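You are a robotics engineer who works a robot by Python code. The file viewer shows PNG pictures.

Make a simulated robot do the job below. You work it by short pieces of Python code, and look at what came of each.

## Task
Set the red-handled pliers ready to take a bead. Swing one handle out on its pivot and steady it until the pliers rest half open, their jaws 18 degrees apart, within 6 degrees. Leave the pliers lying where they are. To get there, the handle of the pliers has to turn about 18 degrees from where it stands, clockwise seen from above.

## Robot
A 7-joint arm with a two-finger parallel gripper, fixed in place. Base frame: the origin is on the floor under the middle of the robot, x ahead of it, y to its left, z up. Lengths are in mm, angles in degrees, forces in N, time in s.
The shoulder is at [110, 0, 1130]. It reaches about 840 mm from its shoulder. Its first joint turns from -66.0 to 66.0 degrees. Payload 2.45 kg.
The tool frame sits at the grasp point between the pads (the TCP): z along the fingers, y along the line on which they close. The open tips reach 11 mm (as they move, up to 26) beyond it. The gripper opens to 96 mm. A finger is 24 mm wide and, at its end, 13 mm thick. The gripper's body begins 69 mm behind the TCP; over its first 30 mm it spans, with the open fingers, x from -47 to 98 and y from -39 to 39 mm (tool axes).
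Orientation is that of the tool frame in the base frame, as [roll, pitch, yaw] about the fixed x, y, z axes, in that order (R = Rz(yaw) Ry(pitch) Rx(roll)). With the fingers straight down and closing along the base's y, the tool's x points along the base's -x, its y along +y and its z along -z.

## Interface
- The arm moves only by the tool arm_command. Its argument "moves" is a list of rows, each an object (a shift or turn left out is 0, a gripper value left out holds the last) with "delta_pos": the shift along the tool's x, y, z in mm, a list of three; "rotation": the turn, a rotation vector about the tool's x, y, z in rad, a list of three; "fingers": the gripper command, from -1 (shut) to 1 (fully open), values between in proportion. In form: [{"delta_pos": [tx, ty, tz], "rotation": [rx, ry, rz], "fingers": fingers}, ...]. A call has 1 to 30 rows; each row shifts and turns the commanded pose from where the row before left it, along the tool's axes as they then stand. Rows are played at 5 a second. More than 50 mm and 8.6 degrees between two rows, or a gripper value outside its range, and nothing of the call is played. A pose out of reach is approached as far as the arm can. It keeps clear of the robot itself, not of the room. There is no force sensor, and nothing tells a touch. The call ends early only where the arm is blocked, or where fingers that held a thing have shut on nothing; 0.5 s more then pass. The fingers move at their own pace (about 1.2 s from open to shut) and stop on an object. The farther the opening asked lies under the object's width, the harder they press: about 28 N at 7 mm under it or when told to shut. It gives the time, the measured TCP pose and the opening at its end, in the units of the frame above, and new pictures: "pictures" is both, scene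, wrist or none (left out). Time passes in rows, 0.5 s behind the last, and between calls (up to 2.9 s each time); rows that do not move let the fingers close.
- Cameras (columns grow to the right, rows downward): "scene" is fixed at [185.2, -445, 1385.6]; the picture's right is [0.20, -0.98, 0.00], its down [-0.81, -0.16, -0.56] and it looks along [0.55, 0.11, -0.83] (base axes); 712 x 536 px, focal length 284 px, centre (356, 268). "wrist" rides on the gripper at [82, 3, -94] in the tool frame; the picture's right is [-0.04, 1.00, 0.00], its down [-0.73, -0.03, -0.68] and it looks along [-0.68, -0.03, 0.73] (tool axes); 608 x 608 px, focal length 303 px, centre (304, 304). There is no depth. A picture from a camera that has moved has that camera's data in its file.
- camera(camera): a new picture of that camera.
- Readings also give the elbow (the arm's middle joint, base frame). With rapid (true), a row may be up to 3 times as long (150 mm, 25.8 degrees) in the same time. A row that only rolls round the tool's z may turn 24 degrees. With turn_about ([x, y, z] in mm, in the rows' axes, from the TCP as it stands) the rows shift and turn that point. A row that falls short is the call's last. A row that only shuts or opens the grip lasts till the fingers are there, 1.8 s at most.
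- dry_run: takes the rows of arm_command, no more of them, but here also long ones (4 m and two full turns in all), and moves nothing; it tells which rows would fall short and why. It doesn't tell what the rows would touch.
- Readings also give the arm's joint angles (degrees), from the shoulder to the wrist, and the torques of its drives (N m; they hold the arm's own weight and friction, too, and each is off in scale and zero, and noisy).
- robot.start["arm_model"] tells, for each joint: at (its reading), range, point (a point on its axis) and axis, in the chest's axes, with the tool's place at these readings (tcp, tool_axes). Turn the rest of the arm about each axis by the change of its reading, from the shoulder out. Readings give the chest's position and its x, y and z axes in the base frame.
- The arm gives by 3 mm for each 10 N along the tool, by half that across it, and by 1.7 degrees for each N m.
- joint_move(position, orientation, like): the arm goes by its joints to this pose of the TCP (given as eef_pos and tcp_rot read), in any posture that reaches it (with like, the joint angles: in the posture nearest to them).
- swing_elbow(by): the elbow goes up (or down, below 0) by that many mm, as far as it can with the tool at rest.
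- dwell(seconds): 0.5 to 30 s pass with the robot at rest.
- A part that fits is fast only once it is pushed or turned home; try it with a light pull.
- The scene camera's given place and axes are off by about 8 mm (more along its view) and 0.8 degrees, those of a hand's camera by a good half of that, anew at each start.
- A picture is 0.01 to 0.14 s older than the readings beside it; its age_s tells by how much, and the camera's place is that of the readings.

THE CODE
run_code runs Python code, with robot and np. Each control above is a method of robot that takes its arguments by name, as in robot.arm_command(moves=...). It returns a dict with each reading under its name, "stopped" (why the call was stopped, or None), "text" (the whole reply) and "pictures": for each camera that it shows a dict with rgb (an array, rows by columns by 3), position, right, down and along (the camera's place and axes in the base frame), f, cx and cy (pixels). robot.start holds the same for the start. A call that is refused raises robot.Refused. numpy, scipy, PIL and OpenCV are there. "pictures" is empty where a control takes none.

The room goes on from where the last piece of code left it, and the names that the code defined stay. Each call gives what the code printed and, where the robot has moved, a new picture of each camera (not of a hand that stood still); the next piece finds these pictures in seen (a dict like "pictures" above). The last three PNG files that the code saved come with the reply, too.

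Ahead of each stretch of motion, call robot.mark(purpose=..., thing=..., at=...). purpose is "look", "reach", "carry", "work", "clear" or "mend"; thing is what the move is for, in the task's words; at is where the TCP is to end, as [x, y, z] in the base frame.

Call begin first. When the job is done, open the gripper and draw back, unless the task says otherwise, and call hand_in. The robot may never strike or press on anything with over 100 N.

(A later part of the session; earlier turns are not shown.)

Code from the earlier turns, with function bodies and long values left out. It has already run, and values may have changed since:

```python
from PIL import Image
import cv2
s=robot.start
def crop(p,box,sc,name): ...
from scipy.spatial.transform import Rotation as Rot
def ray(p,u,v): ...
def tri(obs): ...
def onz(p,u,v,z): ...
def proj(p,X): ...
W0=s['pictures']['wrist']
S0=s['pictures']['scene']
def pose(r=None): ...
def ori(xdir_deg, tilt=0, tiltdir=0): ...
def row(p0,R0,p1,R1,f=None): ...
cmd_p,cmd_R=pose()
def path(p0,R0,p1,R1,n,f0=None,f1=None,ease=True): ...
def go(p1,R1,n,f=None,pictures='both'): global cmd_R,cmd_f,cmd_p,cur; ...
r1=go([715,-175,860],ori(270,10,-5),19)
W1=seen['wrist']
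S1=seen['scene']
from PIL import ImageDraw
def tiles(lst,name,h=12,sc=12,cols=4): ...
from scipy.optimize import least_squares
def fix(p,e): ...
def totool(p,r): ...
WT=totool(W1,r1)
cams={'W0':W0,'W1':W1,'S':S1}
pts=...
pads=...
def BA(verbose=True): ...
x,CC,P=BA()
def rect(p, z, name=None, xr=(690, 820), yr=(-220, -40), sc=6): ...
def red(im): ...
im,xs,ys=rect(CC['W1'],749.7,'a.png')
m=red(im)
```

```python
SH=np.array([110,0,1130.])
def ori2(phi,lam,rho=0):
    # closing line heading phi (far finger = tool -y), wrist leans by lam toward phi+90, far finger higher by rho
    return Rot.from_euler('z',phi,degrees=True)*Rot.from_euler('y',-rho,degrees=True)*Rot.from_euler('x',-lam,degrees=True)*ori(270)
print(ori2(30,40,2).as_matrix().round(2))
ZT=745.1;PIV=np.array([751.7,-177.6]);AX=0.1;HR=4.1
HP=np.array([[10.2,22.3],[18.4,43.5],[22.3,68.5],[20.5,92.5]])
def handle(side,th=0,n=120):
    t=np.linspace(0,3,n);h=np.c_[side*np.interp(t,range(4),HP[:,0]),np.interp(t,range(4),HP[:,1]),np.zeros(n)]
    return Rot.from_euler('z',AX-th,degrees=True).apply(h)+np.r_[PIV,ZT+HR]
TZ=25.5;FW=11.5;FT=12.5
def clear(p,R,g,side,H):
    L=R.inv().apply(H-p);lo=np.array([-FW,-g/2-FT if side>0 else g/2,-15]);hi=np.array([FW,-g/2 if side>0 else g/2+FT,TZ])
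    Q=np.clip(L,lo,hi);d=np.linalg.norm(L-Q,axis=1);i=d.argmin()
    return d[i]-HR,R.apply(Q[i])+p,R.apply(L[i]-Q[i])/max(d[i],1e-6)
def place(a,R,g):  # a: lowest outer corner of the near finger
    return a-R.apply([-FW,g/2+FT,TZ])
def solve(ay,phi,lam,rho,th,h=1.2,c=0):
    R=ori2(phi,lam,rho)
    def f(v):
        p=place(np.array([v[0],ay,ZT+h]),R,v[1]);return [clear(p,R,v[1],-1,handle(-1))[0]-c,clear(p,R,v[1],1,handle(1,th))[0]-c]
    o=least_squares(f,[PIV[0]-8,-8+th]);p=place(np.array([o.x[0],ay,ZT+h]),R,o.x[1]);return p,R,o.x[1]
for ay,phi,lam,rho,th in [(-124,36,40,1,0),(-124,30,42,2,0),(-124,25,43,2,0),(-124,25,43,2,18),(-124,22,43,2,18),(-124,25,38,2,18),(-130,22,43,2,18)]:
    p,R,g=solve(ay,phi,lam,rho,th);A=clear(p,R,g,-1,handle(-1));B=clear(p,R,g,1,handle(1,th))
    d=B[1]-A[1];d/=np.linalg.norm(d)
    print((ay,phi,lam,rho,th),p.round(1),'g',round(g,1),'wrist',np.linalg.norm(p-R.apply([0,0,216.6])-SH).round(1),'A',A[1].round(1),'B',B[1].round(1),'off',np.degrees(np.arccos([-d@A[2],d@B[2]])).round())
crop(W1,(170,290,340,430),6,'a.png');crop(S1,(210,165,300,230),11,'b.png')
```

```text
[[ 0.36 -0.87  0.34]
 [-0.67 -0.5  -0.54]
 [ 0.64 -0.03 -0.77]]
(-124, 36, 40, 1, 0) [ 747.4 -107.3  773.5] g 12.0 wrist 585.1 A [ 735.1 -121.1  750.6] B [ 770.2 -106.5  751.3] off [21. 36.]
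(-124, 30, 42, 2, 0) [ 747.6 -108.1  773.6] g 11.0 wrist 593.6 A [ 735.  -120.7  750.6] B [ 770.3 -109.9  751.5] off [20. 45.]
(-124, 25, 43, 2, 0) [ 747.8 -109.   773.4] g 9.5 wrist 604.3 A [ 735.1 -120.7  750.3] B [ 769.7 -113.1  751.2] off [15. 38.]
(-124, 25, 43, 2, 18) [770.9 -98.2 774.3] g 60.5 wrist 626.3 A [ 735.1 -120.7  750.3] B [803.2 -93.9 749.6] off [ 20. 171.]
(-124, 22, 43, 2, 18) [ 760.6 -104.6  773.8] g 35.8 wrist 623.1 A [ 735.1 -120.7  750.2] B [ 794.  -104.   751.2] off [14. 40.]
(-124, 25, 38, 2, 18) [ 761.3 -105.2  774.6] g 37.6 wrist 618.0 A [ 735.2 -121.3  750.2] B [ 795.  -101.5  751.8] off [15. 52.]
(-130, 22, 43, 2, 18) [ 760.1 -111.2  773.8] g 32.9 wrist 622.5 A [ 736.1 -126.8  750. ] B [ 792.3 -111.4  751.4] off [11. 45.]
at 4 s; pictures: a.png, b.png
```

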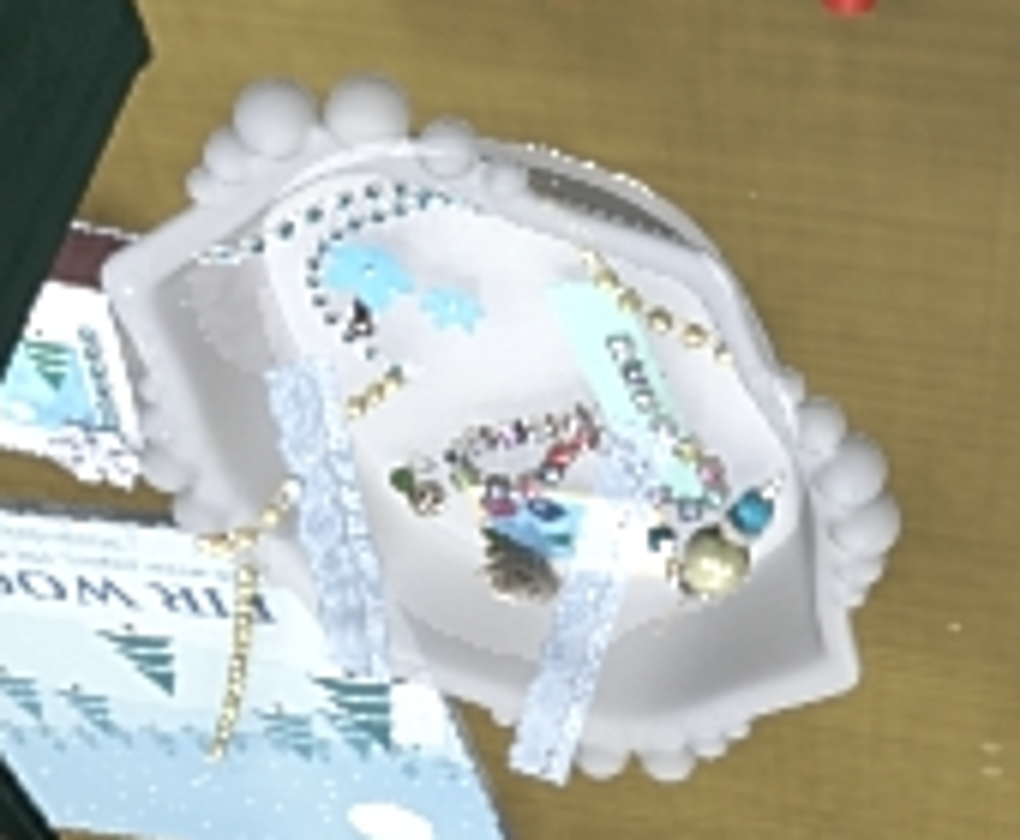

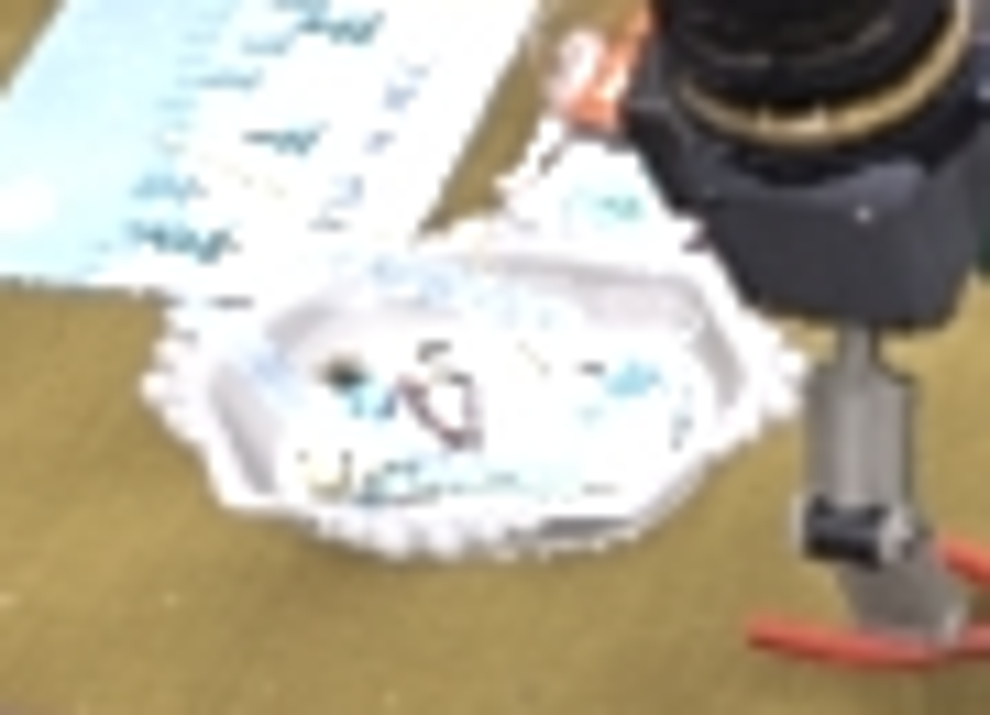

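```python
for a,b in [((312.7,404.2),(230.2,210.5)),((187.5,334.7),(274.1,188.2)),((231,309.5),(280.5,201.5)),((289,384),(239.5,208)),((256,384),(241.2,199)),((231,336),(267,199.3)),((313,372),(248,213.5))]:
    print(tri([(CC['W1'],*a),(CC['S'],*b)]))
for phi in (22,25,28,31):
  for lam in (28,32,36,40):
    for rho in (2,3):
        ay,th=-130,18
        p,R,g=solve(ay,phi,lam,rho,th);A=clear(p,R,g,-1,handle(-1));B=clear(p,R,g,1,handle(1,th))
        d=B[1]-A[1];d/=np.linalg.norm(d)
        print((phi,lam,rho),p.round(1),'g',round(g,1),'wrist',np.linalg.norm(p-R.apply([0,0,216.6])-SH).round(1),'B',B[1].round(1),'off',np.degrees(np.arccos([-d@A[2],d@B[2]])).round(),'body',(p+R.apply([-47,0,-69])).round())
```

```text
(array([730. ,  61.9, 772.4]), [0.4, 0.4])
(array([855.4, -31.6, 769.3]), [0.7, 0.7])
(array([799.6, -73.9, 770.4]), [0.0, 0.0])
(array([759.7,  50.7, 757.2]), [0.1, 0.1])
(array([803.1,  65.9, 753.2]), [0.2, 0.2])
(array([818.7, -16.6, 752. ]), [0.5, 0.5])
(array([729. ,   3.5, 771.2]), [0.9, 0.9])
(22, 28, 2) [ 761.7 -118.2  775.2] g 31.2 wrist 629.6 B [ 791.9 -115.9  752.2] off [ 8. 54.] body [733. -50. 814.]
(22, 28, 3) [ 761.9 -118.1  775.7] g 32.6 wrist 626.8 B [ 792.5 -113.5  752.2] off [10. 55.] body [732. -50. 814.]
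(22, 32, 2) [ 761.3 -116.2  775. ] g 31.9 wrist 626.4 B [ 792.  -114.1  751.9] off [ 6. 49.] body [732. -46. 809.]
(22, 32, 3) [ 761.5 -116.2  775.5] g 33.1 wrist 623.6 B [ 792.6 -112.2  752. ] off [ 8. 52.] body [731. -46. 809.]
(22, 36, 2) [ 760.9 -114.4  774.7] g 32.4 wrist 624.2 B [ 792.2 -112.9  751.7] off [10. 46.] body [731. -42. 803.]
(22, 36, 3) [ 761.  -114.3  775.2] g 33.4 wrist 621.4 B [ 792.5 -111.1  751.6] off [12. 46.] body [730. -42. 803.]
(22, 40, 2) [ 760.5 -112.5  774.2] g 32.7 wrist 622.8 B [ 792.3 -112.   751.6] off [14. 47.] body [730. -38. 797.]
(22, 40, 3) [ 760.5 -112.5  774.7] g 33.5 wrist 620.1 B [ 792.6 -110.4  751.4] off [15. 44.] body [729. -38. 797.]
(25, 28, 2) [ 761.9 -116.5  775.2] g 33.0 wrist 625.3 B [ 792.9 -112.3  752.3] off [11. 57.] body [729. -50. 814.]
(25, 28, 3) [ 762.3 -116.4  775.7] g 34.6 wrist 622.7 B [ 793.5 -109.9  752.3] off [13. 60.] body [729. -50. 815.]
(25, 32, 2) [ 761.6 -114.6  775. ] g 33.8 wrist 621.5 B [ 793.  -110.6  752. ] off [ 9. 53.] body [728. -46. 809.]
(25, 32, 3) [ 761.8 -114.5  775.6] g 35.2 wrist 618.9 B [ 793.5 -108.3  751.9] off [18. 51.] body [728. -46. 809.]
(25, 36, 2) [ 761.1 -112.7  774.7] g 34.3 wrist 618.6 B [ 793.1 -109.3  751.8] off [13. 50.] body [727. -42. 803.]
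(25, 36, 3) [ 761.3 -112.7  775.2] g 35.5 wrist 616.0 B [ 793.6 -107.5  751.8] off [15. 52.] body [727. -42. 803.]
(25, 40, 2) [ 760.6 -110.9  774.3] g 34.7 wrist 616.6 B [ 793.2 -108.2  751.5] off [17. 45.] body [726. -38. 797.]
(25, 40, 3) [ 760.7 -110.9  774.8] g 35.7 wrist 614.1 B [ 793.6 -106.8  751.6] off [18. 50.] body [726. -39. 797.]
(28, 28, 2) [ 762.3 -114.7  775.2] g 35.2 wrist 621.2 B [ 793.9 -108.3  752.3] off [15. 58.] body [726. -50. 814.]
(28, 28, 3) [ 762.7 -114.5  775.8] g 37.1 wrist 618.8 B [ 794.7 -105.8  752.4] off [17. 63.] body [726. -50. 815.]
(28, 32, 2) [ 761.9 -112.8  775.1] g 36.1 wrist 616.8 B [ 794.  -106.5  752.1] off [20. 54.] body [725. -46. 809.]
(28, 32, 3) [ 762.2 -112.7  775.6] g 37.7 wrist 614.3 B [ 794.6 -104.2  752. ] off [22. 54.] body [725. -46. 809.]
(28, 36, 2) [ 761.3 -111.   774.7] g 36.6 wrist 613.2 B [ 794.2 -105.3  751.9] off [17. 51.] body [724. -42. 803.]
(28, 36, 3) [ 761.6 -110.9  775.3] g 38.0 wrist 610.7 B [ 794.7 -103.4  751.9] off [18. 55.] body [723. -42. 803.]
(28, 40, 2) [ 760.8 -109.2  774.3] g 37.0 wrist 610.7 B [ 794.3 -104.4  751.8] off [20. 53.] body [722. -39. 797.]
(28, 40, 3) [ 760.9 -109.2  774.8] g 38.2 wrist 608.2 B [ 794.7 -102.7  751.7] off [21. 53.] body [722. -39. 797.]
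(31, 28, 2) [ 762.7 -112.8  775.3] g 37.9 wrist 617.3 B [ 795.1 -104.1  752.5] off [18. 63.] body [723. -50. 814.]
(31, 28, 3) [ 763.2 -112.5  775.9] g 40.1 wrist 615.1 B [ 795.9 -101.1  752.5] off [20. 65.] body [723. -50. 815.]
(31, 32, 2) [ 762.2 -110.9  775.1] g 38.8 wrist 612.3 B [ 795.2 -102.3  752.2] off [16. 59.] body [722. -46. 809.]
(31, 32, 3) [ 771.7 -105.2  776.3] g 61.7 wrist 618.3 B [802.  -93.2 751.1] off [ 20. 146.] body [731. -41. 810.]
(31, 36, 2) [ 768.4 -104.4  775.1] g 57.5 wrist 614.5 B [799.2 -95.2 750.4] off [23. 86.] body [727. -38. 803.]
(31, 36, 3) [ 770.8 -103.6  775.9] g 61.6 wrist 614.0 B [801.9 -93.  751.1] off [ 24. 144.] body [729. -37. 804.]
(31, 40, 2) [ 770.5 -101.6  774.7] g 61.9 wrist 614.0 B [802.5 -93.2 750.3] off [ 26. 158.] body [728. -33. 797.]
(31, 40, 3) [ 761.3 -107.2  774.9] g 41.1 wrist 602.7 B [795.8 -98.1 751.8] off [25. 54.] body [719. -39. 798.]
at 4 s; pictures: none, as the robot has not moved
```

```python
AY=-134
for ay,phi,lam,rho,th in [(AY,38,40,1,0),(AY,32,40,1.5,9),(AY,25.5,40,2,18)]:
    p,R,g=solve(ay,phi,lam,rho,th);A=clear(p,R,g,-1,handle(-1));B=clear(p,R,g,1,handle(1,th))
    print((ay,phi,lam,rho,th),p.round(1),'g',round(g,1),'wrist',np.linalg.norm(p-R.apply([0,0,216.6])-SH).round(1),'A',A[1].round(1),'B',B[1].round(1),'rB',np.linalg.norm(B[1][:2]-PIV).round(1),A[2].round(2),B[2].round(2))
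ps,Rs,gs=solve(AY,38,40,1,0);pe,Re,ge=solve(AY,25.5,40,2,18)
ph=ps+[0,0,25]
print(robot.dry_run(moves=[row(cmd_p,cmd_R,ph,Rs),row(ph,Rs,ps,Rs),row(ps,Rs,pe,Re),row(pe,Re,pe+[0,0,30],Re)])['text'])
wt=fix(WT,x[:6])
for uv in [(505,331),(535,338),(474,332),(87,342),(62,352),(452,251),(146,262)]:
    o,d=ray(wt,*uv);print(uv,[(o+d*(xx-o[0])/d[0]).round(1) for xx in (12,15)])
```

```text
(-134, 38, 40, 1, 0) [ 747.3 -117.8  773.5] g 9.1 wrist 581.5 A [ 736.5 -131.   750.9] B [ 769.4 -117.7  751.8] rB 62.5 [-0.9  -0.1  -0.42] [ 0.76 -0.1  -0.64]
(-134, 32, 40, 1.5, 9) [ 753.9 -115.5  773.8] g 21.8 wrist 597.5 A [ 736.6 -131.   750.7] B [ 781.  -113.8  752. ] rB 70.3 [-0.93 -0.11 -0.36] [ 0.69 -0.25 -0.68]
(-134, 25.5, 40, 2, 18) [ 760.3 -115.1  774.2] g 33.0 wrist 615.3 A [ 736.7 -131.   750.4] B [ 792.2 -112.7  751.7] rB 76.5 [-0.95 -0.11 -0.29] [ 0.77 -0.21 -0.6 ]
every row is in reach
(505, 331) [array([ 12. ,  59. , -35.2]), array([ 15. ,  56.5, -37.9])]
(535, 338) [array([ 12. ,  65.7, -38. ]), array([ 15. ,  62.9, -40.6])]
(474, 332) [array([ 12. ,  50.5, -35.3]), array([ 15. ,  48.4, -37.9])]
(87, 342) [array([ 12. , -60.2, -35. ]), array([ 15. , -57.2, -37.7])]
(62, 352) [array([ 12. , -65.5, -38.5]), array([ 15. , -62.2, -41. ])]
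(452, 251) [array([12. , 59.1,  5.8]), array([15. , 56.6,  1.3])]
(146, 262) [array([ 12. , -58.7,   5.5]), array([ 15. , -55.7,   1. ])]
at 4 s; pictures: scene, wrist
```

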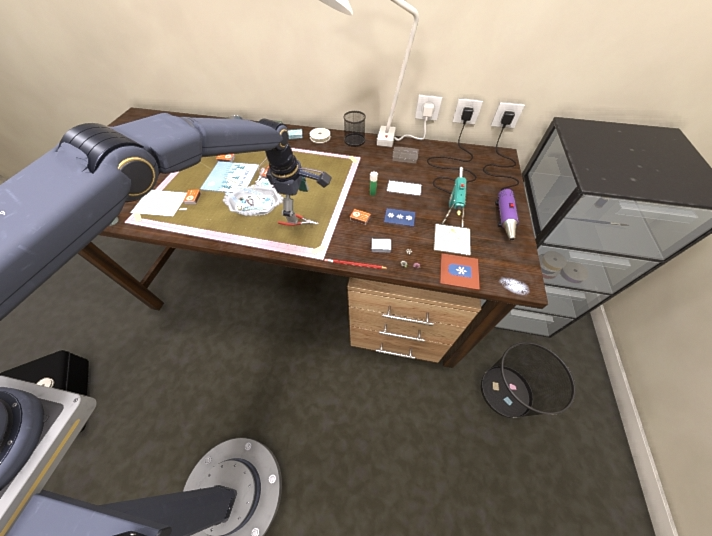

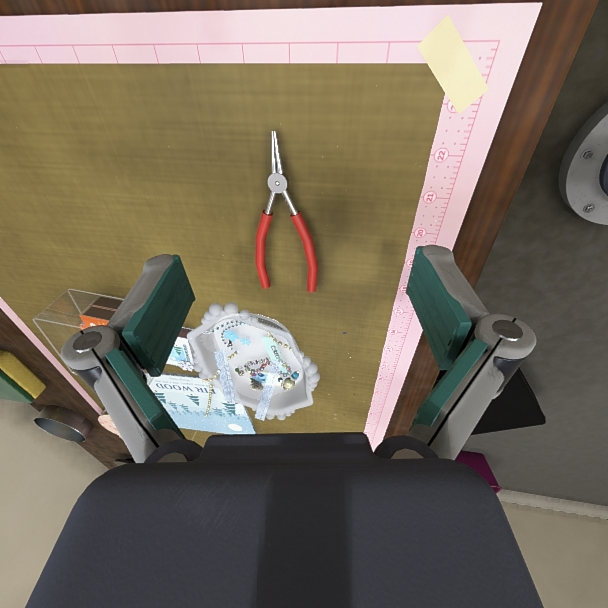

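```python
robot.mark(purpose='reach',thing='handles of the red-handled pliers',at=[float(v) for v in ps.round()])
cmd_p=cmd_p+np.array([2.0,0,0])
r2=go(ph,Rs,13,f=-1)
```

```text
t: 7.3
eef_pos: [746.4, -118.8, 800.2]
tcp_rot: [-178.7, -40.0, -52.7]
finger_gap: 0.1
joint angles: [-8.5, 81.1, -20.6, 56.9, -34.0, 24.6, -89.7]
joint torques: [0.05, -13.52, -2.97, -4.41, -0.33, -0.16, 0.13]
elbow: [428.2, 33.3, 1154.0]
joints allow a turn about the tool's z of: [320.0, -100.0]
chest position: [109.8, 1.1, 1129.7]
chest axes: [[1.0, 0.0, 0.0], [0.0, 1.0, 0.0], [0.0, 0.0, 1.0]]
at 7 s; pictures: scene, wrist
```

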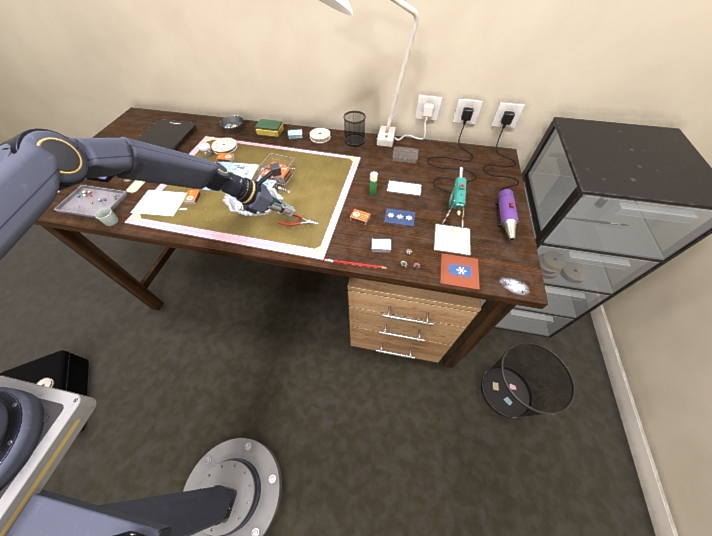

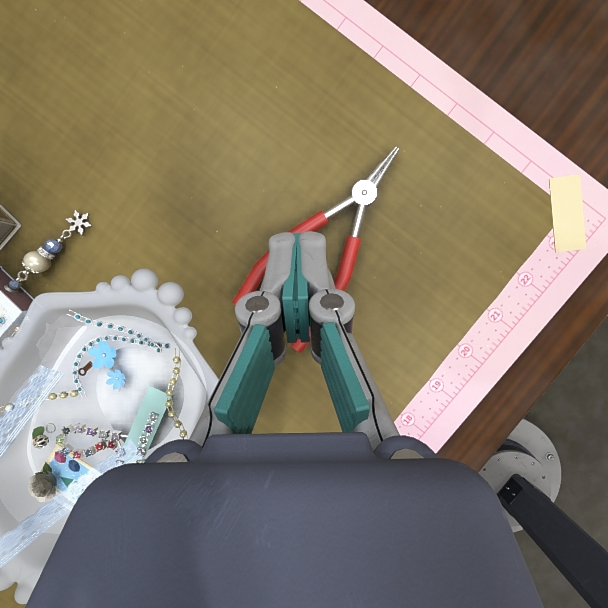

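```python
W2=seen['wrist'];S2=seen['scene']
crop(W2,(220,135,420,365),5,'a.png')
c2=fix(W2,x[:6])
a,_,_=rect(CC['W1'],745,None,(600,860),(-280,-40),2);b,_,_=rect(c2,745,None,(600,860),(-280,-40),2)
Image.fromarray(np.hstack([a,b])).save('b.png')
crop(S0,(335,270,395,340),14,'c.png')
print(Rs.as_euler('xyz',degrees=True),ph)
a=totool(W2,r2);print({k:np.round(a[k],4) for k in('position','right','down','along')})
```

```text
[-178.69468602  -39.99267805  -52.83899706] [ 747.34073262 -117.81808283  798.51969425]
{'position': array([ 82.822 ,   2.6122, -93.2411]), 'right': array([-0.0402,  0.9992,  0.0009]), 'down': array([-0.7336, -0.0289, -0.6789]), 'along': array([-0.6784, -0.028 ,  0.7343])}
at 7 s; pictures: a.png, b.png, c.png
```

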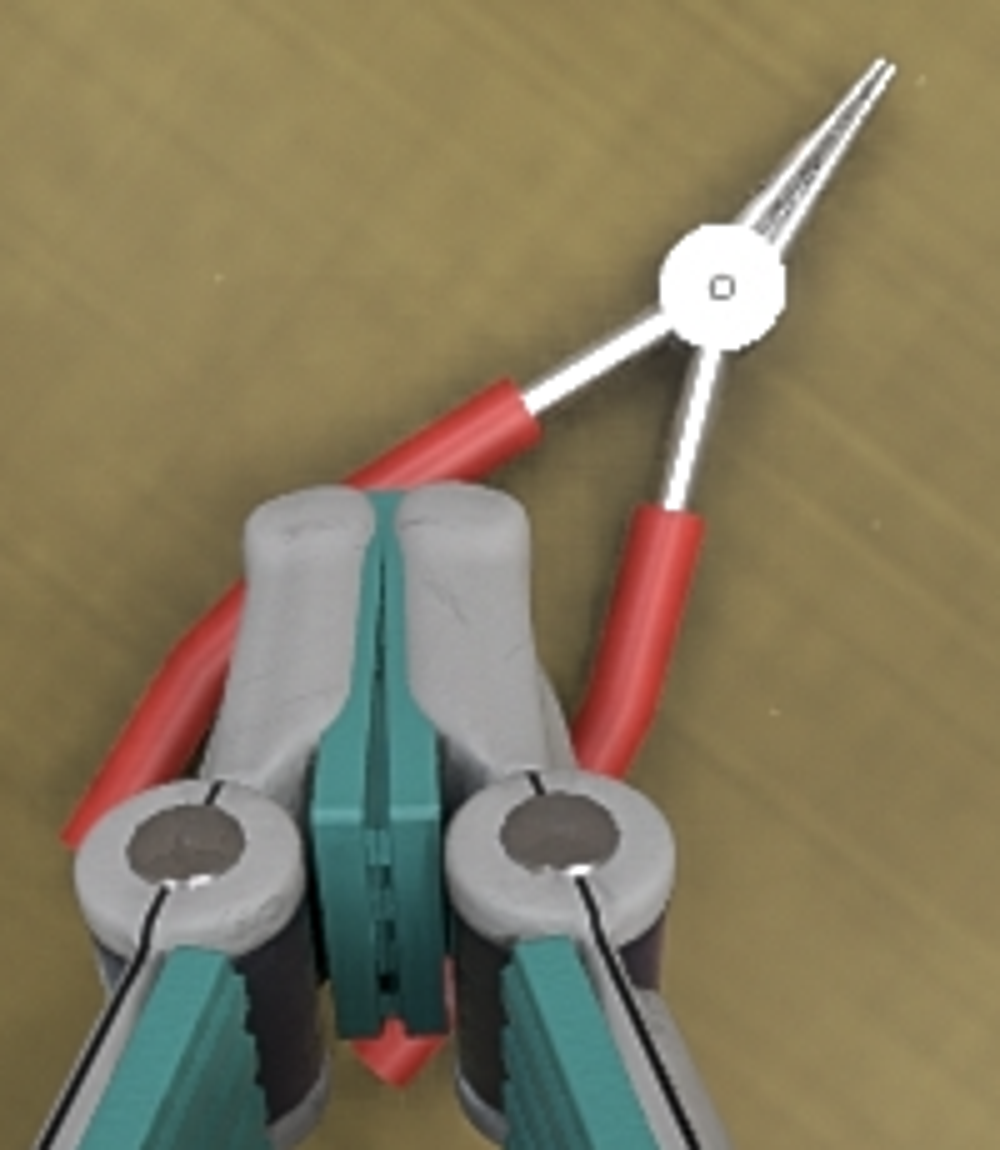

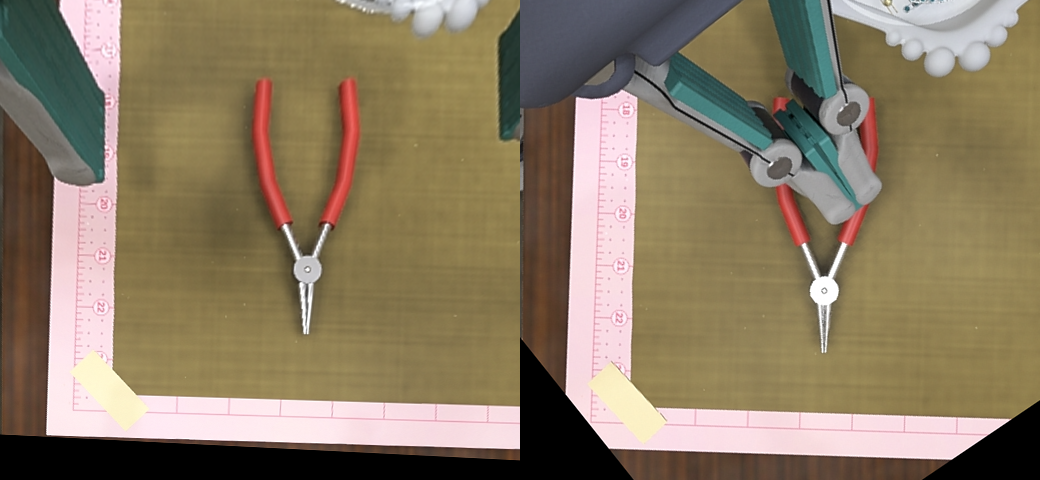

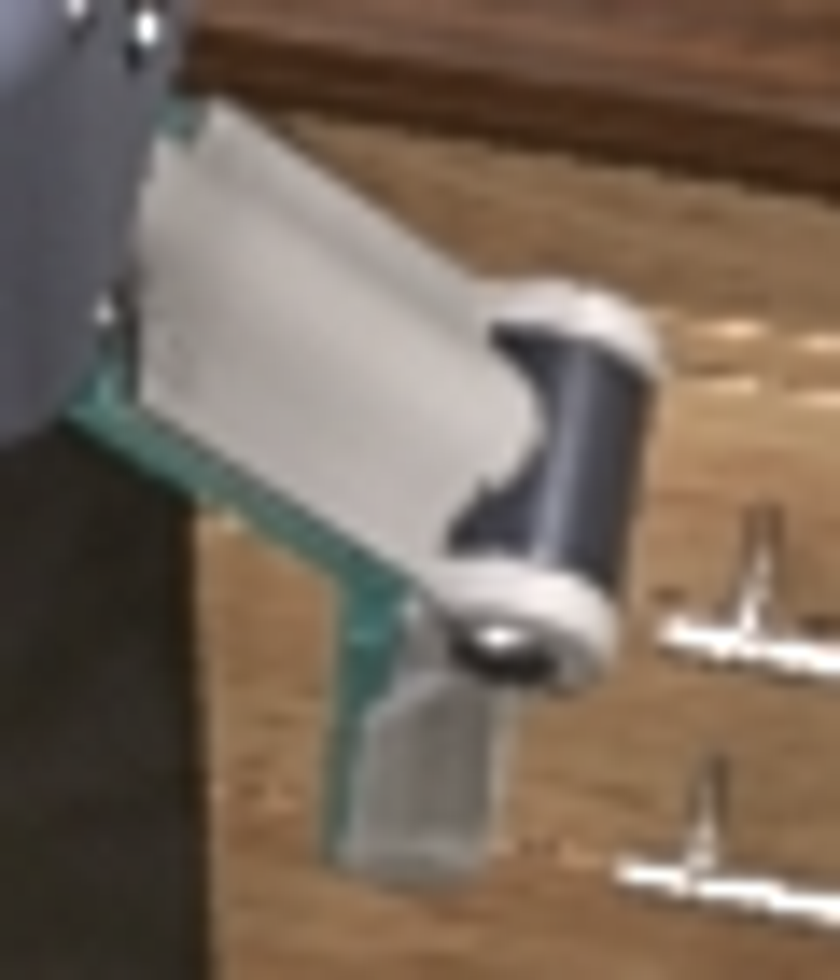

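```python
xr,yr,sc=(600,860),(-280,-40),3
a,xs,ys=rect(CC['W1'],751,None,xr,yr,sc);b,_,_=rect(c2,751,None,xr,yr,sc)
ga=cv2.cvtColor(a,cv2.COLOR_RGB2GRAY).astype('f4');gb=cv2.cvtColor(b,cv2.COLOR_RGB2GRAY).astype('f4')
hp=lambda g:cv2.GaussianBlur(g,(0,0),1.2)-cv2.GaussianBlur(g,(0,0),5)
ga,gb=hp(ga),hp(gb)
cand=[(104,203),(103,255),(101,307),(95,352),(71,372),(127,429),(148,408),(73,410),(177,413),(229,415),(281,416),(332,417),(384,419),(436,420),(488,422),(227,217),(416,145),(111,360)]
cams['W2']=W2
for i,(u,v) in enumerate(cand):
    uv=proj(CC['W1'],[600+u/2,-40-v/2,745]);X=onz(CC['W1'],*uv,751)
    ci,cj=int((X[0]-xr[0])*sc),int((yr[1]-X[1])*sc);h=18;m=14
    T=ga[cj-h:cj+h+1,ci-h:ci+h+1];I=gb[cj-h-m:cj+h+m+1,ci-h-m:ci+h+m+1]
    c=cv2.matchTemplate(I,T,cv2.TM_CCOEFF_NORMED);j,k=np.unravel_index(c.argmax(),c.shape)
    if not(0<j<2*m and 0<k<2*m):print(i,'edge');continue
    sub=lambda l,c0,r:(l-r)/(2*(l-2*c0+r))
    dx=(k-m+sub(*c[j,k-1:k+2]))/sc;dy=-(j-m+sub(*c[j-1:j+2,k]))/sc
    print(i,X.round(),round(float(c.max()),2),round(dx,2),round(dy,2))
    if c.max()>.6:pts[f'_{i}']=('m',{'W1':tuple(proj(CC['W1'],[xs[ci],ys[cj],751])),'W2':tuple(proj(c2,[xs[ci]+dx,ys[cj]+dy,751]))})
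q=lambda u,v:(220+u/5,135+v/5)
pts['tip'][1]['W2']=q(889,61);pts['piv'][1]['W2']=q(722,287);pts['n0'][1]['W2']=q(672,511);pts['f0'][1]['W2']=q(526,405)
x,CC,P=BA()
```

```text
0 [ 653. -145.  751.] 0.96 0.96 -0.86
1 [ 653. -170.  751.] 0.96 0.88 -1.02
2 [ 652. -195.  751.] 0.95 0.83 -1.19
3 [ 649. -217.  751.] 0.72 0.68 -1.51
4 [ 637. -227.  751.] 0.93 0.72 -1.54
5 [ 664. -254.  751.] 0.95 -4.21 -1.3
6 edge
7 edge
8 [ 689. -247.  751.] 0.99 0.78 -1.64
9 [ 714. -248.  751.] 0.98 0.86 -1.71
10 [ 739. -248.  751.] 0.97 0.97 -1.78
11 [ 764. -249.  751.] 0.97 1.06 -1.86
12 [ 789. -250.  751.] 0.98 1.21 -1.93
13 [ 814. -250.  751.] 0.75 1.23 -1.81
14 [ 840. -251.  751.] 0.22 -1.71 -0.92
15 [ 713. -151.  751.] 0.84 1.11 -1.36
16 [ 805. -116.  751.] 0.91 1.53 -1.07
17 [ 657. -221.  751.] 0.93 0.7 -1.64
cost 154.0742997873943 86
[  4.09   3.84   2.     0.42  -0.32   0.08  -4.67  -2.11  -2.26   0.5   -0.06   0.12 749.61  11.4    9.17 -32.86]
[0.28 0.64 0.67 0.11 0.11 0.12 3.88 3.52 2.03 0.24 0.25 0.19 1.06 0.17 0.8  0.85]
mc [ 624.1 -258.2  748.2]
mf [1110.4 -274.3  748.5]
tc [ 599.7 -847.8  747.8]
sf [ 700.9 -490.4  748.6]
p1 [ 822.6 -560.4  749.3]
p2 [ 711.5 -581.9  749.2]
p3 [ 824.3 -663.2  748.6]
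tip [ 751.3 -210.1  754.2]
piv [ 751.4 -179.9  756.8]
n0 [ 741.4 -158.3  754.1]
f0 [ 761.2 -158.1  754.6]
n3 [731.5 -89.  754. ]
at 7 s; pictures: none, as the robot has not moved
```

```python
del pts['_5']
x,CC,P=BA()
wt=fix(WT,x[:6]);print(wt['position'])
def ontool(uv,xx):
    o,d=ray(wt,*uv);return (o+d*(xx-o[0])/d[0]).round(1)
for n,uv,xx in [('tip',q(386,492),11.4),('base',q(378,810),11.4),('basefar',q(392,1034),-11.4),('L',q(245,530),11),('R',q(528,520),11),('Ltop',q(320,486),11.4),('Rtop',q(455,481),11.4),('kn',q(186,842),13),('kn',q(560,832),13)]:print(n,ontool(uv,xx))
for (a_,b_,c_),uv in pads:print((a_,b_,c_),ontool(uv,a_*11.4))
im,xs,ys=rect(CC['W1'],x[12]+4,'a.png');m=red(im)
im2,_,_=rect(CC['W2'],x[12]+4,'b.png');m2=red(im2)
for y in range(-155,-82,5):
    j=np.argmin(abs(ys-y));print(y,xs[np.flatnonzero(np.diff(m[j].astype(int)))].round(1),xs[np.flatnonzero(np.diff(m2[j].astype(int)))].round(1))
print('knobs',tri([(CC['W1'],231,309.5),(CC['W2'],170.5,295)]),tri([(CC['W1'],215.5,310),(CC['W2'],144.5,282)]),tri([(CC['W1'],244.5,314.5),(CC['W2'],182.5,317)]))
```

```text
cost 34.137022167698746 84
[  3.41   3.8    1.79   0.3   -0.03   0.17  -4.27  -1.23  -0.9    0.59  -0.16   0.18 751.38  11.42   8.9  -33.1 ]
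[0.29 0.64 0.67 0.11 0.11 0.12 3.88 3.51 2.02 0.24 0.25 0.19 1.06 0.17 0.8  0.85]
mc [ 624.  -257.7  749.3]
mf [1108.8 -273.5  750.3]
tc [ 598.1 -844.3  749.5]
sf [ 699.4 -489.1  750.4]
p1 [ 820.6 -558.8  751.1]
p2 [ 709.9 -580.2  751. ]
p3 [ 822.1 -661.   750.4]
tip [ 750.4 -209.6  755.9]
piv [ 750.4 -179.5  758.4]
n0 [ 740.6 -158.1  755.7]
f0 [ 760.2 -157.9  756.3]
n3 [730.5 -89.2 755.8]
[ 76.99804359   5.65812613 -94.02590242]
tip [11.4 -0.1 22.8]
base [ 11.4   0.1 -18.9]
basefar [-11.4  -0.2 -18.7]
L [ 11.  -11.9  18. ]
R [11.  11.9 17.9]
Ltop [11.4 -5.8 24.2]
Rtop [11.4  5.9 24.2]
kn [ 13.  -11.9 -23.2]
kn [ 13.   11.8 -23.4]
(1, -1, 0) [ 11.4 -47.3   8.8]
(-1, -1, 0) [-11.4 -47.    7.9]
(1, -1, 1) [ 11.4 -48.3 -33.2]
(-1, -1, 1) [-11.4 -48.7 -32.2]
(1, 1, 0) [11.4 47.1  8.6]
(-1, 1, 0) [-11.4  46.9   7.6]
(1, 1, 1) [ 11.4  48.3 -33. ]
(-1, 1, 1) [-11.4  48.6 -32.9]
-155 [734.8 743.9 757.2 765.8] [734.9 743.6 756.9 765.8]
-150 [732.8 742.1 759.1 767.8] [732.9 741.6 758.9 767.8]
-145 [730.8 740.2 760.9 769.9] [730.9 739.6 764.6 769.8]
-140 [728.9 738.2 763.1 771.8] [729.1 737.6 770.2 771.6]
-135 [727.9 736.2 764.8 773.1] [727.9 735.9]
-130 [726.9 735.6 765.6 773.8] []
-125 [726.2 734.6 766.4 774.6] []
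-120 [725.2 733.9 767.1 775.8] [771.9 775.4]
-115 [724.6 733.1 767.9 776.4] [769.6 776.2]
-110 [724.8 732.9 767.9 776.6] [767.9 776.1]
-105 [725.2 733.4 767.2 776.2] [767.1 775.6]
-100 [725.4 733.9 766.9 775.8] [769.2 775.2]
-95 [725.9 734.1 766.6 775.4] [726.1 732.1 771.6 774.8]
-90 [726.8 734.4 766.9 774.8] [726.4 733.9 772.1 774.4]
-85 [] []
knobs (array([797.2, -78.2, 776.2]), [0.3, 0.3]) (array([812. , -75.5, 775.8]), [0.5, 0.5]) (array([786.4, -72.5, 775.1]), [0.3, 0.3])
at 7 s; pictures: a.png, b.png
```

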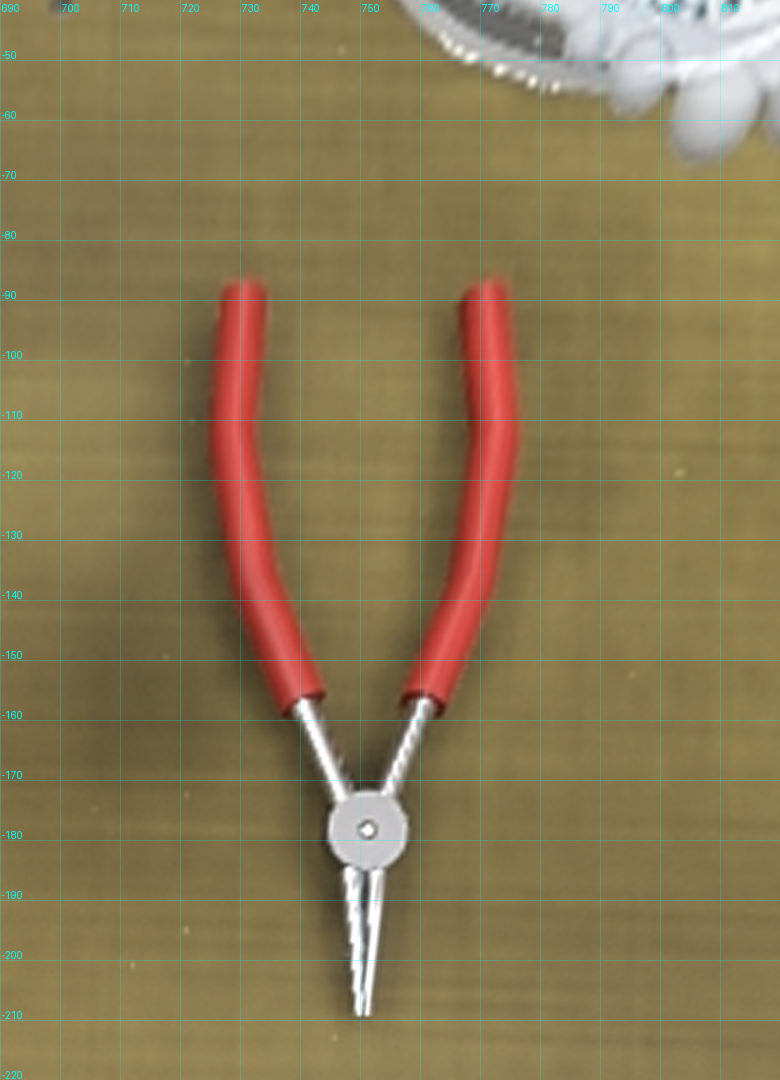

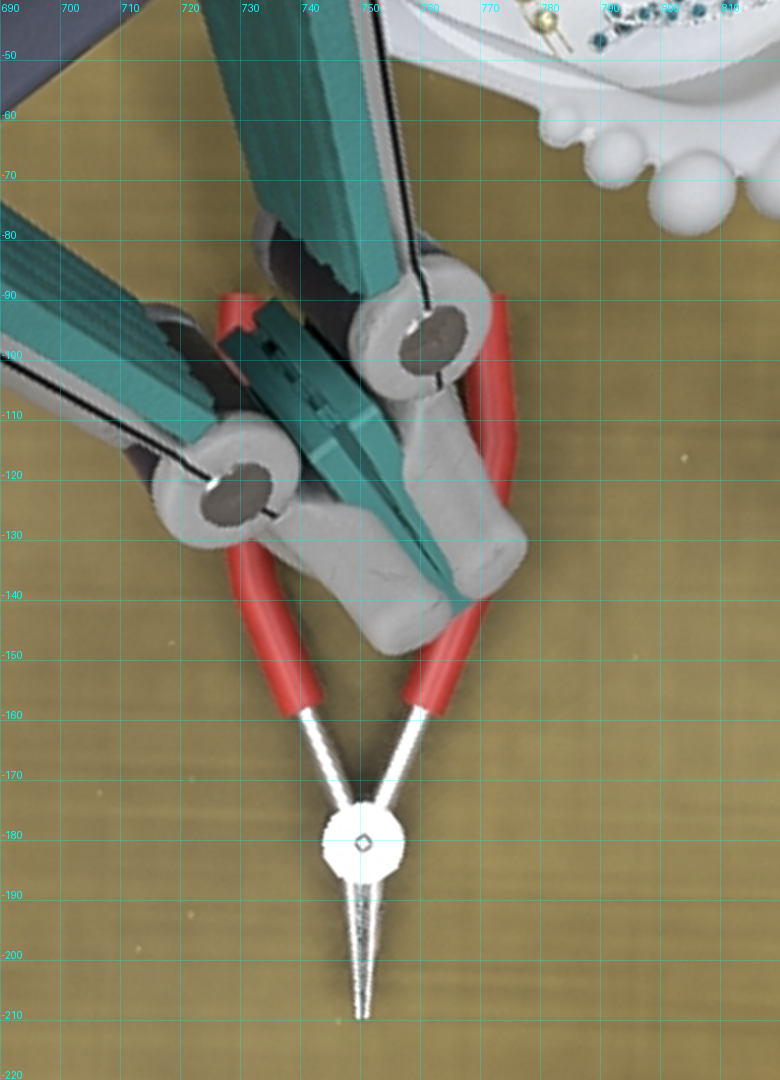

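```python
def tcp_from(c):
    M=np.c_[c['right'],c['down'],c['along']];Mt=np.c_[wt['right'],wt['down'],wt['along']]
    R=Rot.from_matrix(M@Mt.T);return c['position']-R.apply(wt['position']),R
pv,Rv=tcp_from(CC['W2']);print(pv.round(1),Rv.as_euler('xyz',degrees=True).round(2),'tip',(pv+Rv.apply([-11.4,6,24.2])).round(1))
ZT=751.4;PIV=np.array([750.4,-179.5]);AX=0.0;HR=4.0
HP=np.array([[9.9,21.6],[17.9,42.5],[21.8,66.8],[20.1,90.3]]);TZ=24.2;FW=11.4;FT=11.0
ps,Rs,gs=solve(AY,38,40,1,0,h=1.5);print(ps,gs)
off=cmd_p-(pv+np.array(r2['eef_pos']))/2;print(off)
cmd_p=cmd_p-off
r3=go(ps,Rs,6)
```

```text
[ 746.7 -119.3  801.5] [-178.67  -40.01  -52.73] tip [ 746.5 -128.1  775.6]
[ 746.82281027 -118.04131766  779.07002474] 13.285677277491303
[ 0.80041631  1.24309355 -2.33885239]
t: 8.7
eef_pos: [746.5, -117.9, 779.9]
tcp_rot: [-178.6, -40.0, -52.8]
finger_gap: 0.1
joint angles: [-8.3, 84.7, -20.8, 53.6, -33.9, 24.7, -88.6]
joint torques: [0.88, -11.57, -3.0, -3.53, -0.33, -0.11, 0.08]
elbow: [430.1, 35.8, 1132.9]
joints allow a turn about the tool's z of: [310.0, -100.0]
chest position: [109.7, 1.1, 1129.7]
chest axes: [[1.0, 0.0, 0.0001], [0.0, 1.0, 0.0], [-0.0001, 0.0, 1.0]]
at 9 s; pictures: scene, wrist
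```

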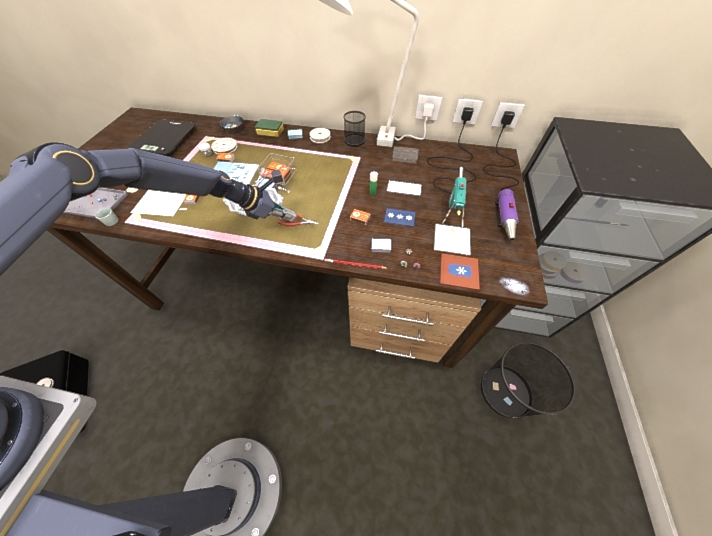

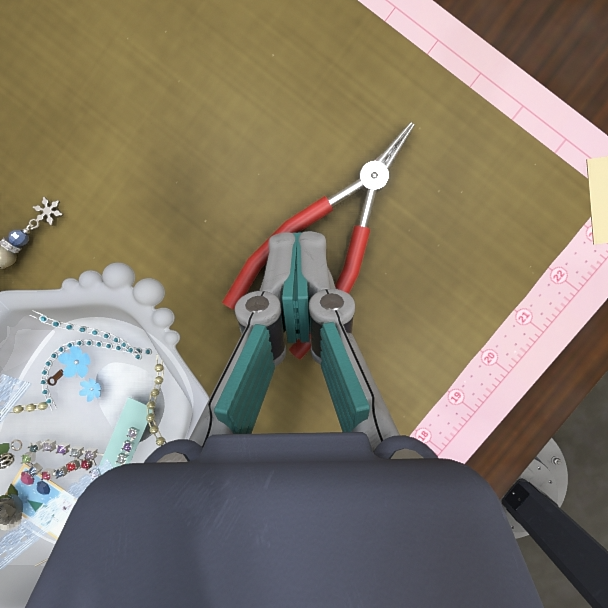

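```python
W3=seen['wrist']
REF=CC['W2'];XR,YR=(600,900),(-280,-60)
ra,rxs,rys=rect(REF,ZT,None,XR,YR,3);gra=hp(cv2.cvtColor(ra,cv2.COLOR_RGB2GRAY).astype('f4'))
feat=[(653,-95),(653,-120),(653,-145),(653,-170),(652,-195),(657,-132),(657,-182),(689,-248),(714,-249),(739,-249),(764,-250),(789,-251),(814,-251),(712,-152),(803,-116),(722,-192),(713,-198),(746,-210)]
def locate(W,verbose=False):
    c=fix(W,x[:6]);b,_,_=rect(c,ZT,None,XR,YR,3);gb=hp(cv2.cvtColor(b,cv2.COLOR_RGB2GRAY).astype('f4'));XS=[];UV=[]
    for X in feat:
        ci,cj=int((X[0]-XR[0])*3),int((YR[1]-X[1])*3);h=16;m=12
        cc=cv2.matchTemplate(gb[cj-h-m:cj+h+m+1,ci-h-m:ci+h+m+1],gra[cj-h:cj+h+1,ci-h:ci+h+1],cv2.TM_CCOEFF_NORMED);j,k=np.unravel_index(cc.argmax(),cc.shape)
        if not(0<j<2*m and 0<k<2*m) or cc.max()<.7:continue
        dx=(k-m+sub(*cc[j,k-1:k+2]))/3;dy=-(j-m+sub(*cc[j-1:j+2,k]))/3
        XS.append([rxs[ci],rys[cj],ZT]);UV.append(proj(c,[rxs[ci]+dx,rys[cj]+dy,ZT]))
    o=least_squares(lambda e:np.r_[(proj(fix(c,e),XS)-np.array(UV)).ravel()/.3,e[:3]/1.5,e[3:]/.2],np.zeros(6),loss='soft_l1')
    print('locate',len(XS),o.x.round(2),round(o.cost,1));return fix(c,o.x)
c3=locate(W3);pv,Rv=tcp_from(c3);print(pv.round(1),Rv.as_euler('xyz',degrees=True).round(2),'tip',(pv+Rv.apply([-11.4,6,24.2])).round(1))
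print('knuckle low',(pv+Rv.apply([-13,12,-23.3])).round(1))
rect(c3,ZT+4,'a.png');crop(W3,(210,110,430,370),4,'b.png')
for ay,phi,lam,rho,th in [(AY,38,40,1,0),(AY,32,40,1,9),(AY,25.5,40,1,18),(AY,25.5,42,1,18),(AY,25.5,40,1.5,18)]:
    p,R,g=solve(ay,phi,lam,rho,th,h=1.5);A=clear(p,R,g,-1,handle(-1));B=clear(p,R,g,1,handle(1,th))
    print((ay,phi,lam,rho,th),p.round(1),'g',round(g,1),'wrist',np.linalg.norm(p-R.apply([0,0,216.6])-SH).round(1),'A',A[1].round(1),'B',B[1].round(1),'kn',(p+R.apply([-13,-12-g/2,-23.3])).round(1))
```

```text
locate 15 [-0.29 -1.4  -0.1   0.01  0.07 -0.09] 4.5
[ 747.1 -117.7  780.2] [-178.67  -40.04  -52.72] tip [ 747.  -126.5  754.2]
knuckle low [ 722.1 -105.6  789.5]
(-134, 38, 40, 1, 0) [ 746.8 -118.   779.1] g 13.3 wrist 579.3 A [ 735.3 -131.3  757. ] B [ 768.6 -116.6  758.1] kn [746.  -87.  788.9]
(-134, 32, 40, 1, 9) [ 753.1 -116.   779.2] g 24.9 wrist 596.2 A [ 735.4 -131.3  756.7] B [ 779.4 -113.2  757.7] kn [760.5 -82.  789.1]
(-134, 25.5, 40, 1, 18) [ 759.5 -115.6  779.3] g 35.6 wrist 615.4 A [ 735.5 -131.3  756.4] B [ 790.8 -113.4  757.8] kn [775.5 -80.4 789.3]
(-134, 25.5, 42, 1, 18) [ 759.3 -114.8  779. ] g 35.8 wrist 614.6 A [ 735.5 -131.2  756.4] B [ 790.8 -112.9  757.7] kn [775.2 -79.2 788.1]
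(-134, 25.5, 40, 1.5, 18) [ 759.5 -115.6  779.5] g 36.1 wrist 614.1 A [ 735.5 -131.3  756.5] B [ 791.  -112.7  757.9] kn [775.7 -80.3 789.8]
at 9 s; pictures: a.png, b.png
```

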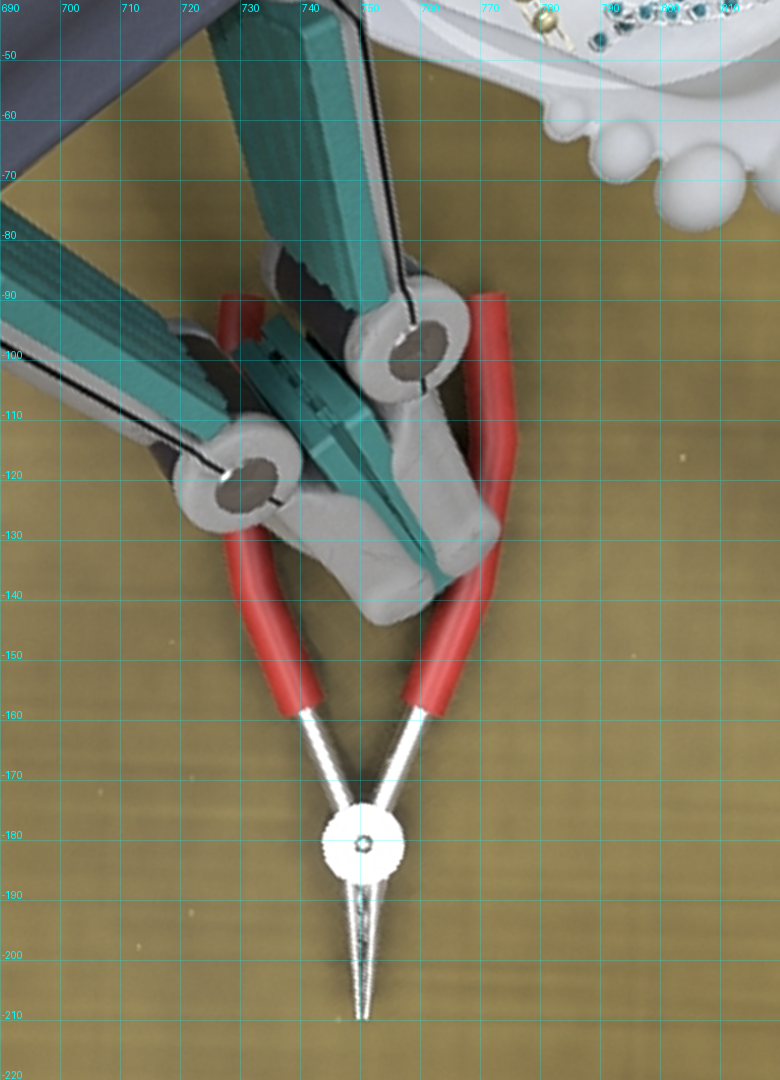

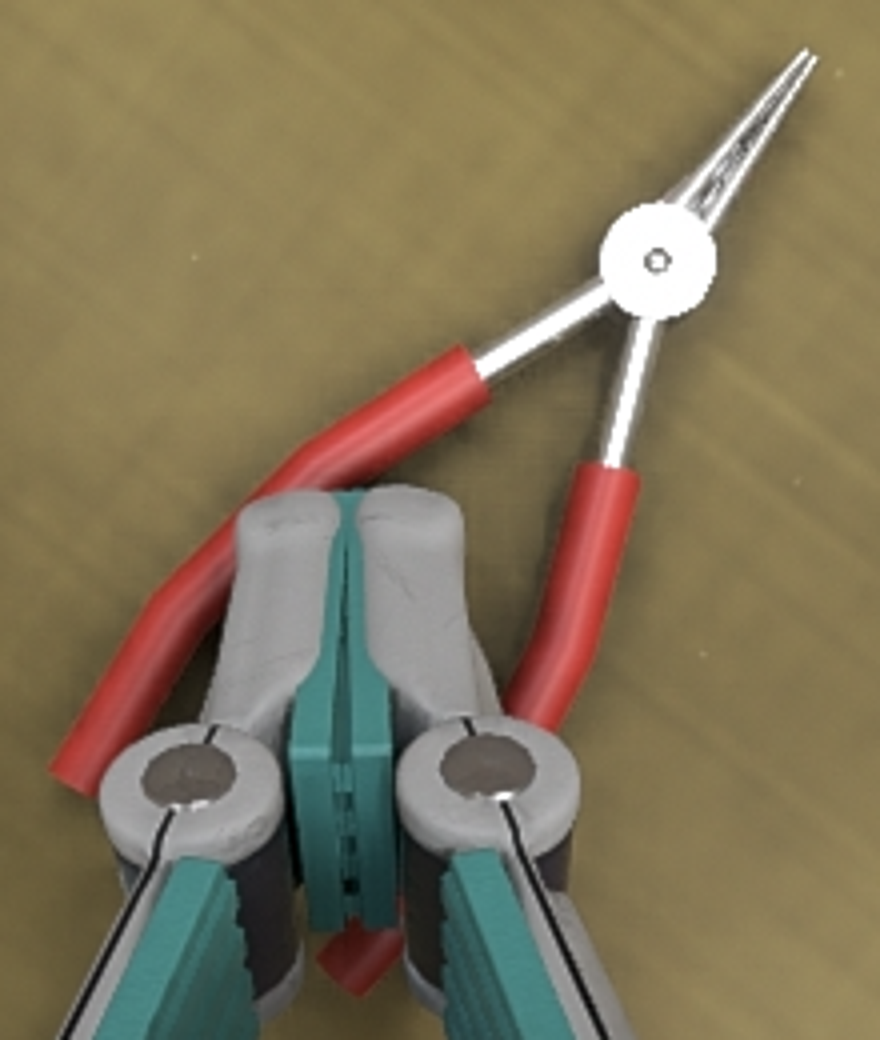

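```python
def stage(th):
    return solve(AY,38-12.5*th/18,40,1,th,h=1.6)
ff=lambda g:float(g/48-1)
cmd_p=pv.copy()
pe,Re,ge=stage(18)
robot.mark(purpose='work',thing='handle of the red-handled pliers',at=[float(v) for v in pe.round()])
seq=[stage(0)]*3+[stage(t) for t in np.linspace(0,10,9)[1:]]
gg=[seq[0][2]]*2+[stage(t)[2] for t in (2.5,2.5,5,5,7.5,7.5,10,10,10)]
rows=[]
for (p,R,_),g in zip(seq,gg):
    rows.append(row(cmd_p,cmd_R,p,R,ff(g)));cmd_p,cmd_R=p,R
print(np.round(gg,1),cmd_p.round(1));assert max(gg)<28 and np.all(np.diff(gg)>=0)
r4=cur=robot.arm_command(moves=rows,pictures='wrist');print(cur['text'])
W4=r4['pictures']['wrist'];c4=locate(W4);pv,Rv=tcp_from(c4);print(pv.round(1),Rv.as_euler('xyz',degrees=True).round(2))
_=rect(c4,ZT+4,'a.png')
```

```text
[13.5 13.5 16.9 16.9 20.2 20.2 23.2 23.2 26.1 26.1 26.1] [ 753.8 -116.   779.3]
t: 11.6
eef_pos: [752.5, -114.9, 778.6]
tcp_rot: [-179.0, -40.3, -59.7]
finger_gap: 26.4
joint angles: [-7.3, 89.0, -19.1, 42.0, -31.1, 36.4, -87.8]
joint torques: [2.3, -10.64, -1.62, -3.41, -0.18, -0.19, 0.17]
elbow: [430.4, 32.6, 1108.9]
joints allow a turn about the tool's z of: [290.0, -90.0]
chest position: [109.7, 1.1, 1129.7]
chest axes: [[1.0, 0.0, 0.0001], [0.0, 1.0, 0.0], [-0.0001, 0.0, 1.0]]
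locate 15 [-0.72  0.   -0.53 -0.04 -0.07 -0.29] 1.8
[ 754.  -114.8  781. ] [-178.92  -40.46  -59.37]
at 12 s; pictures: scene, wrist, a.png
```

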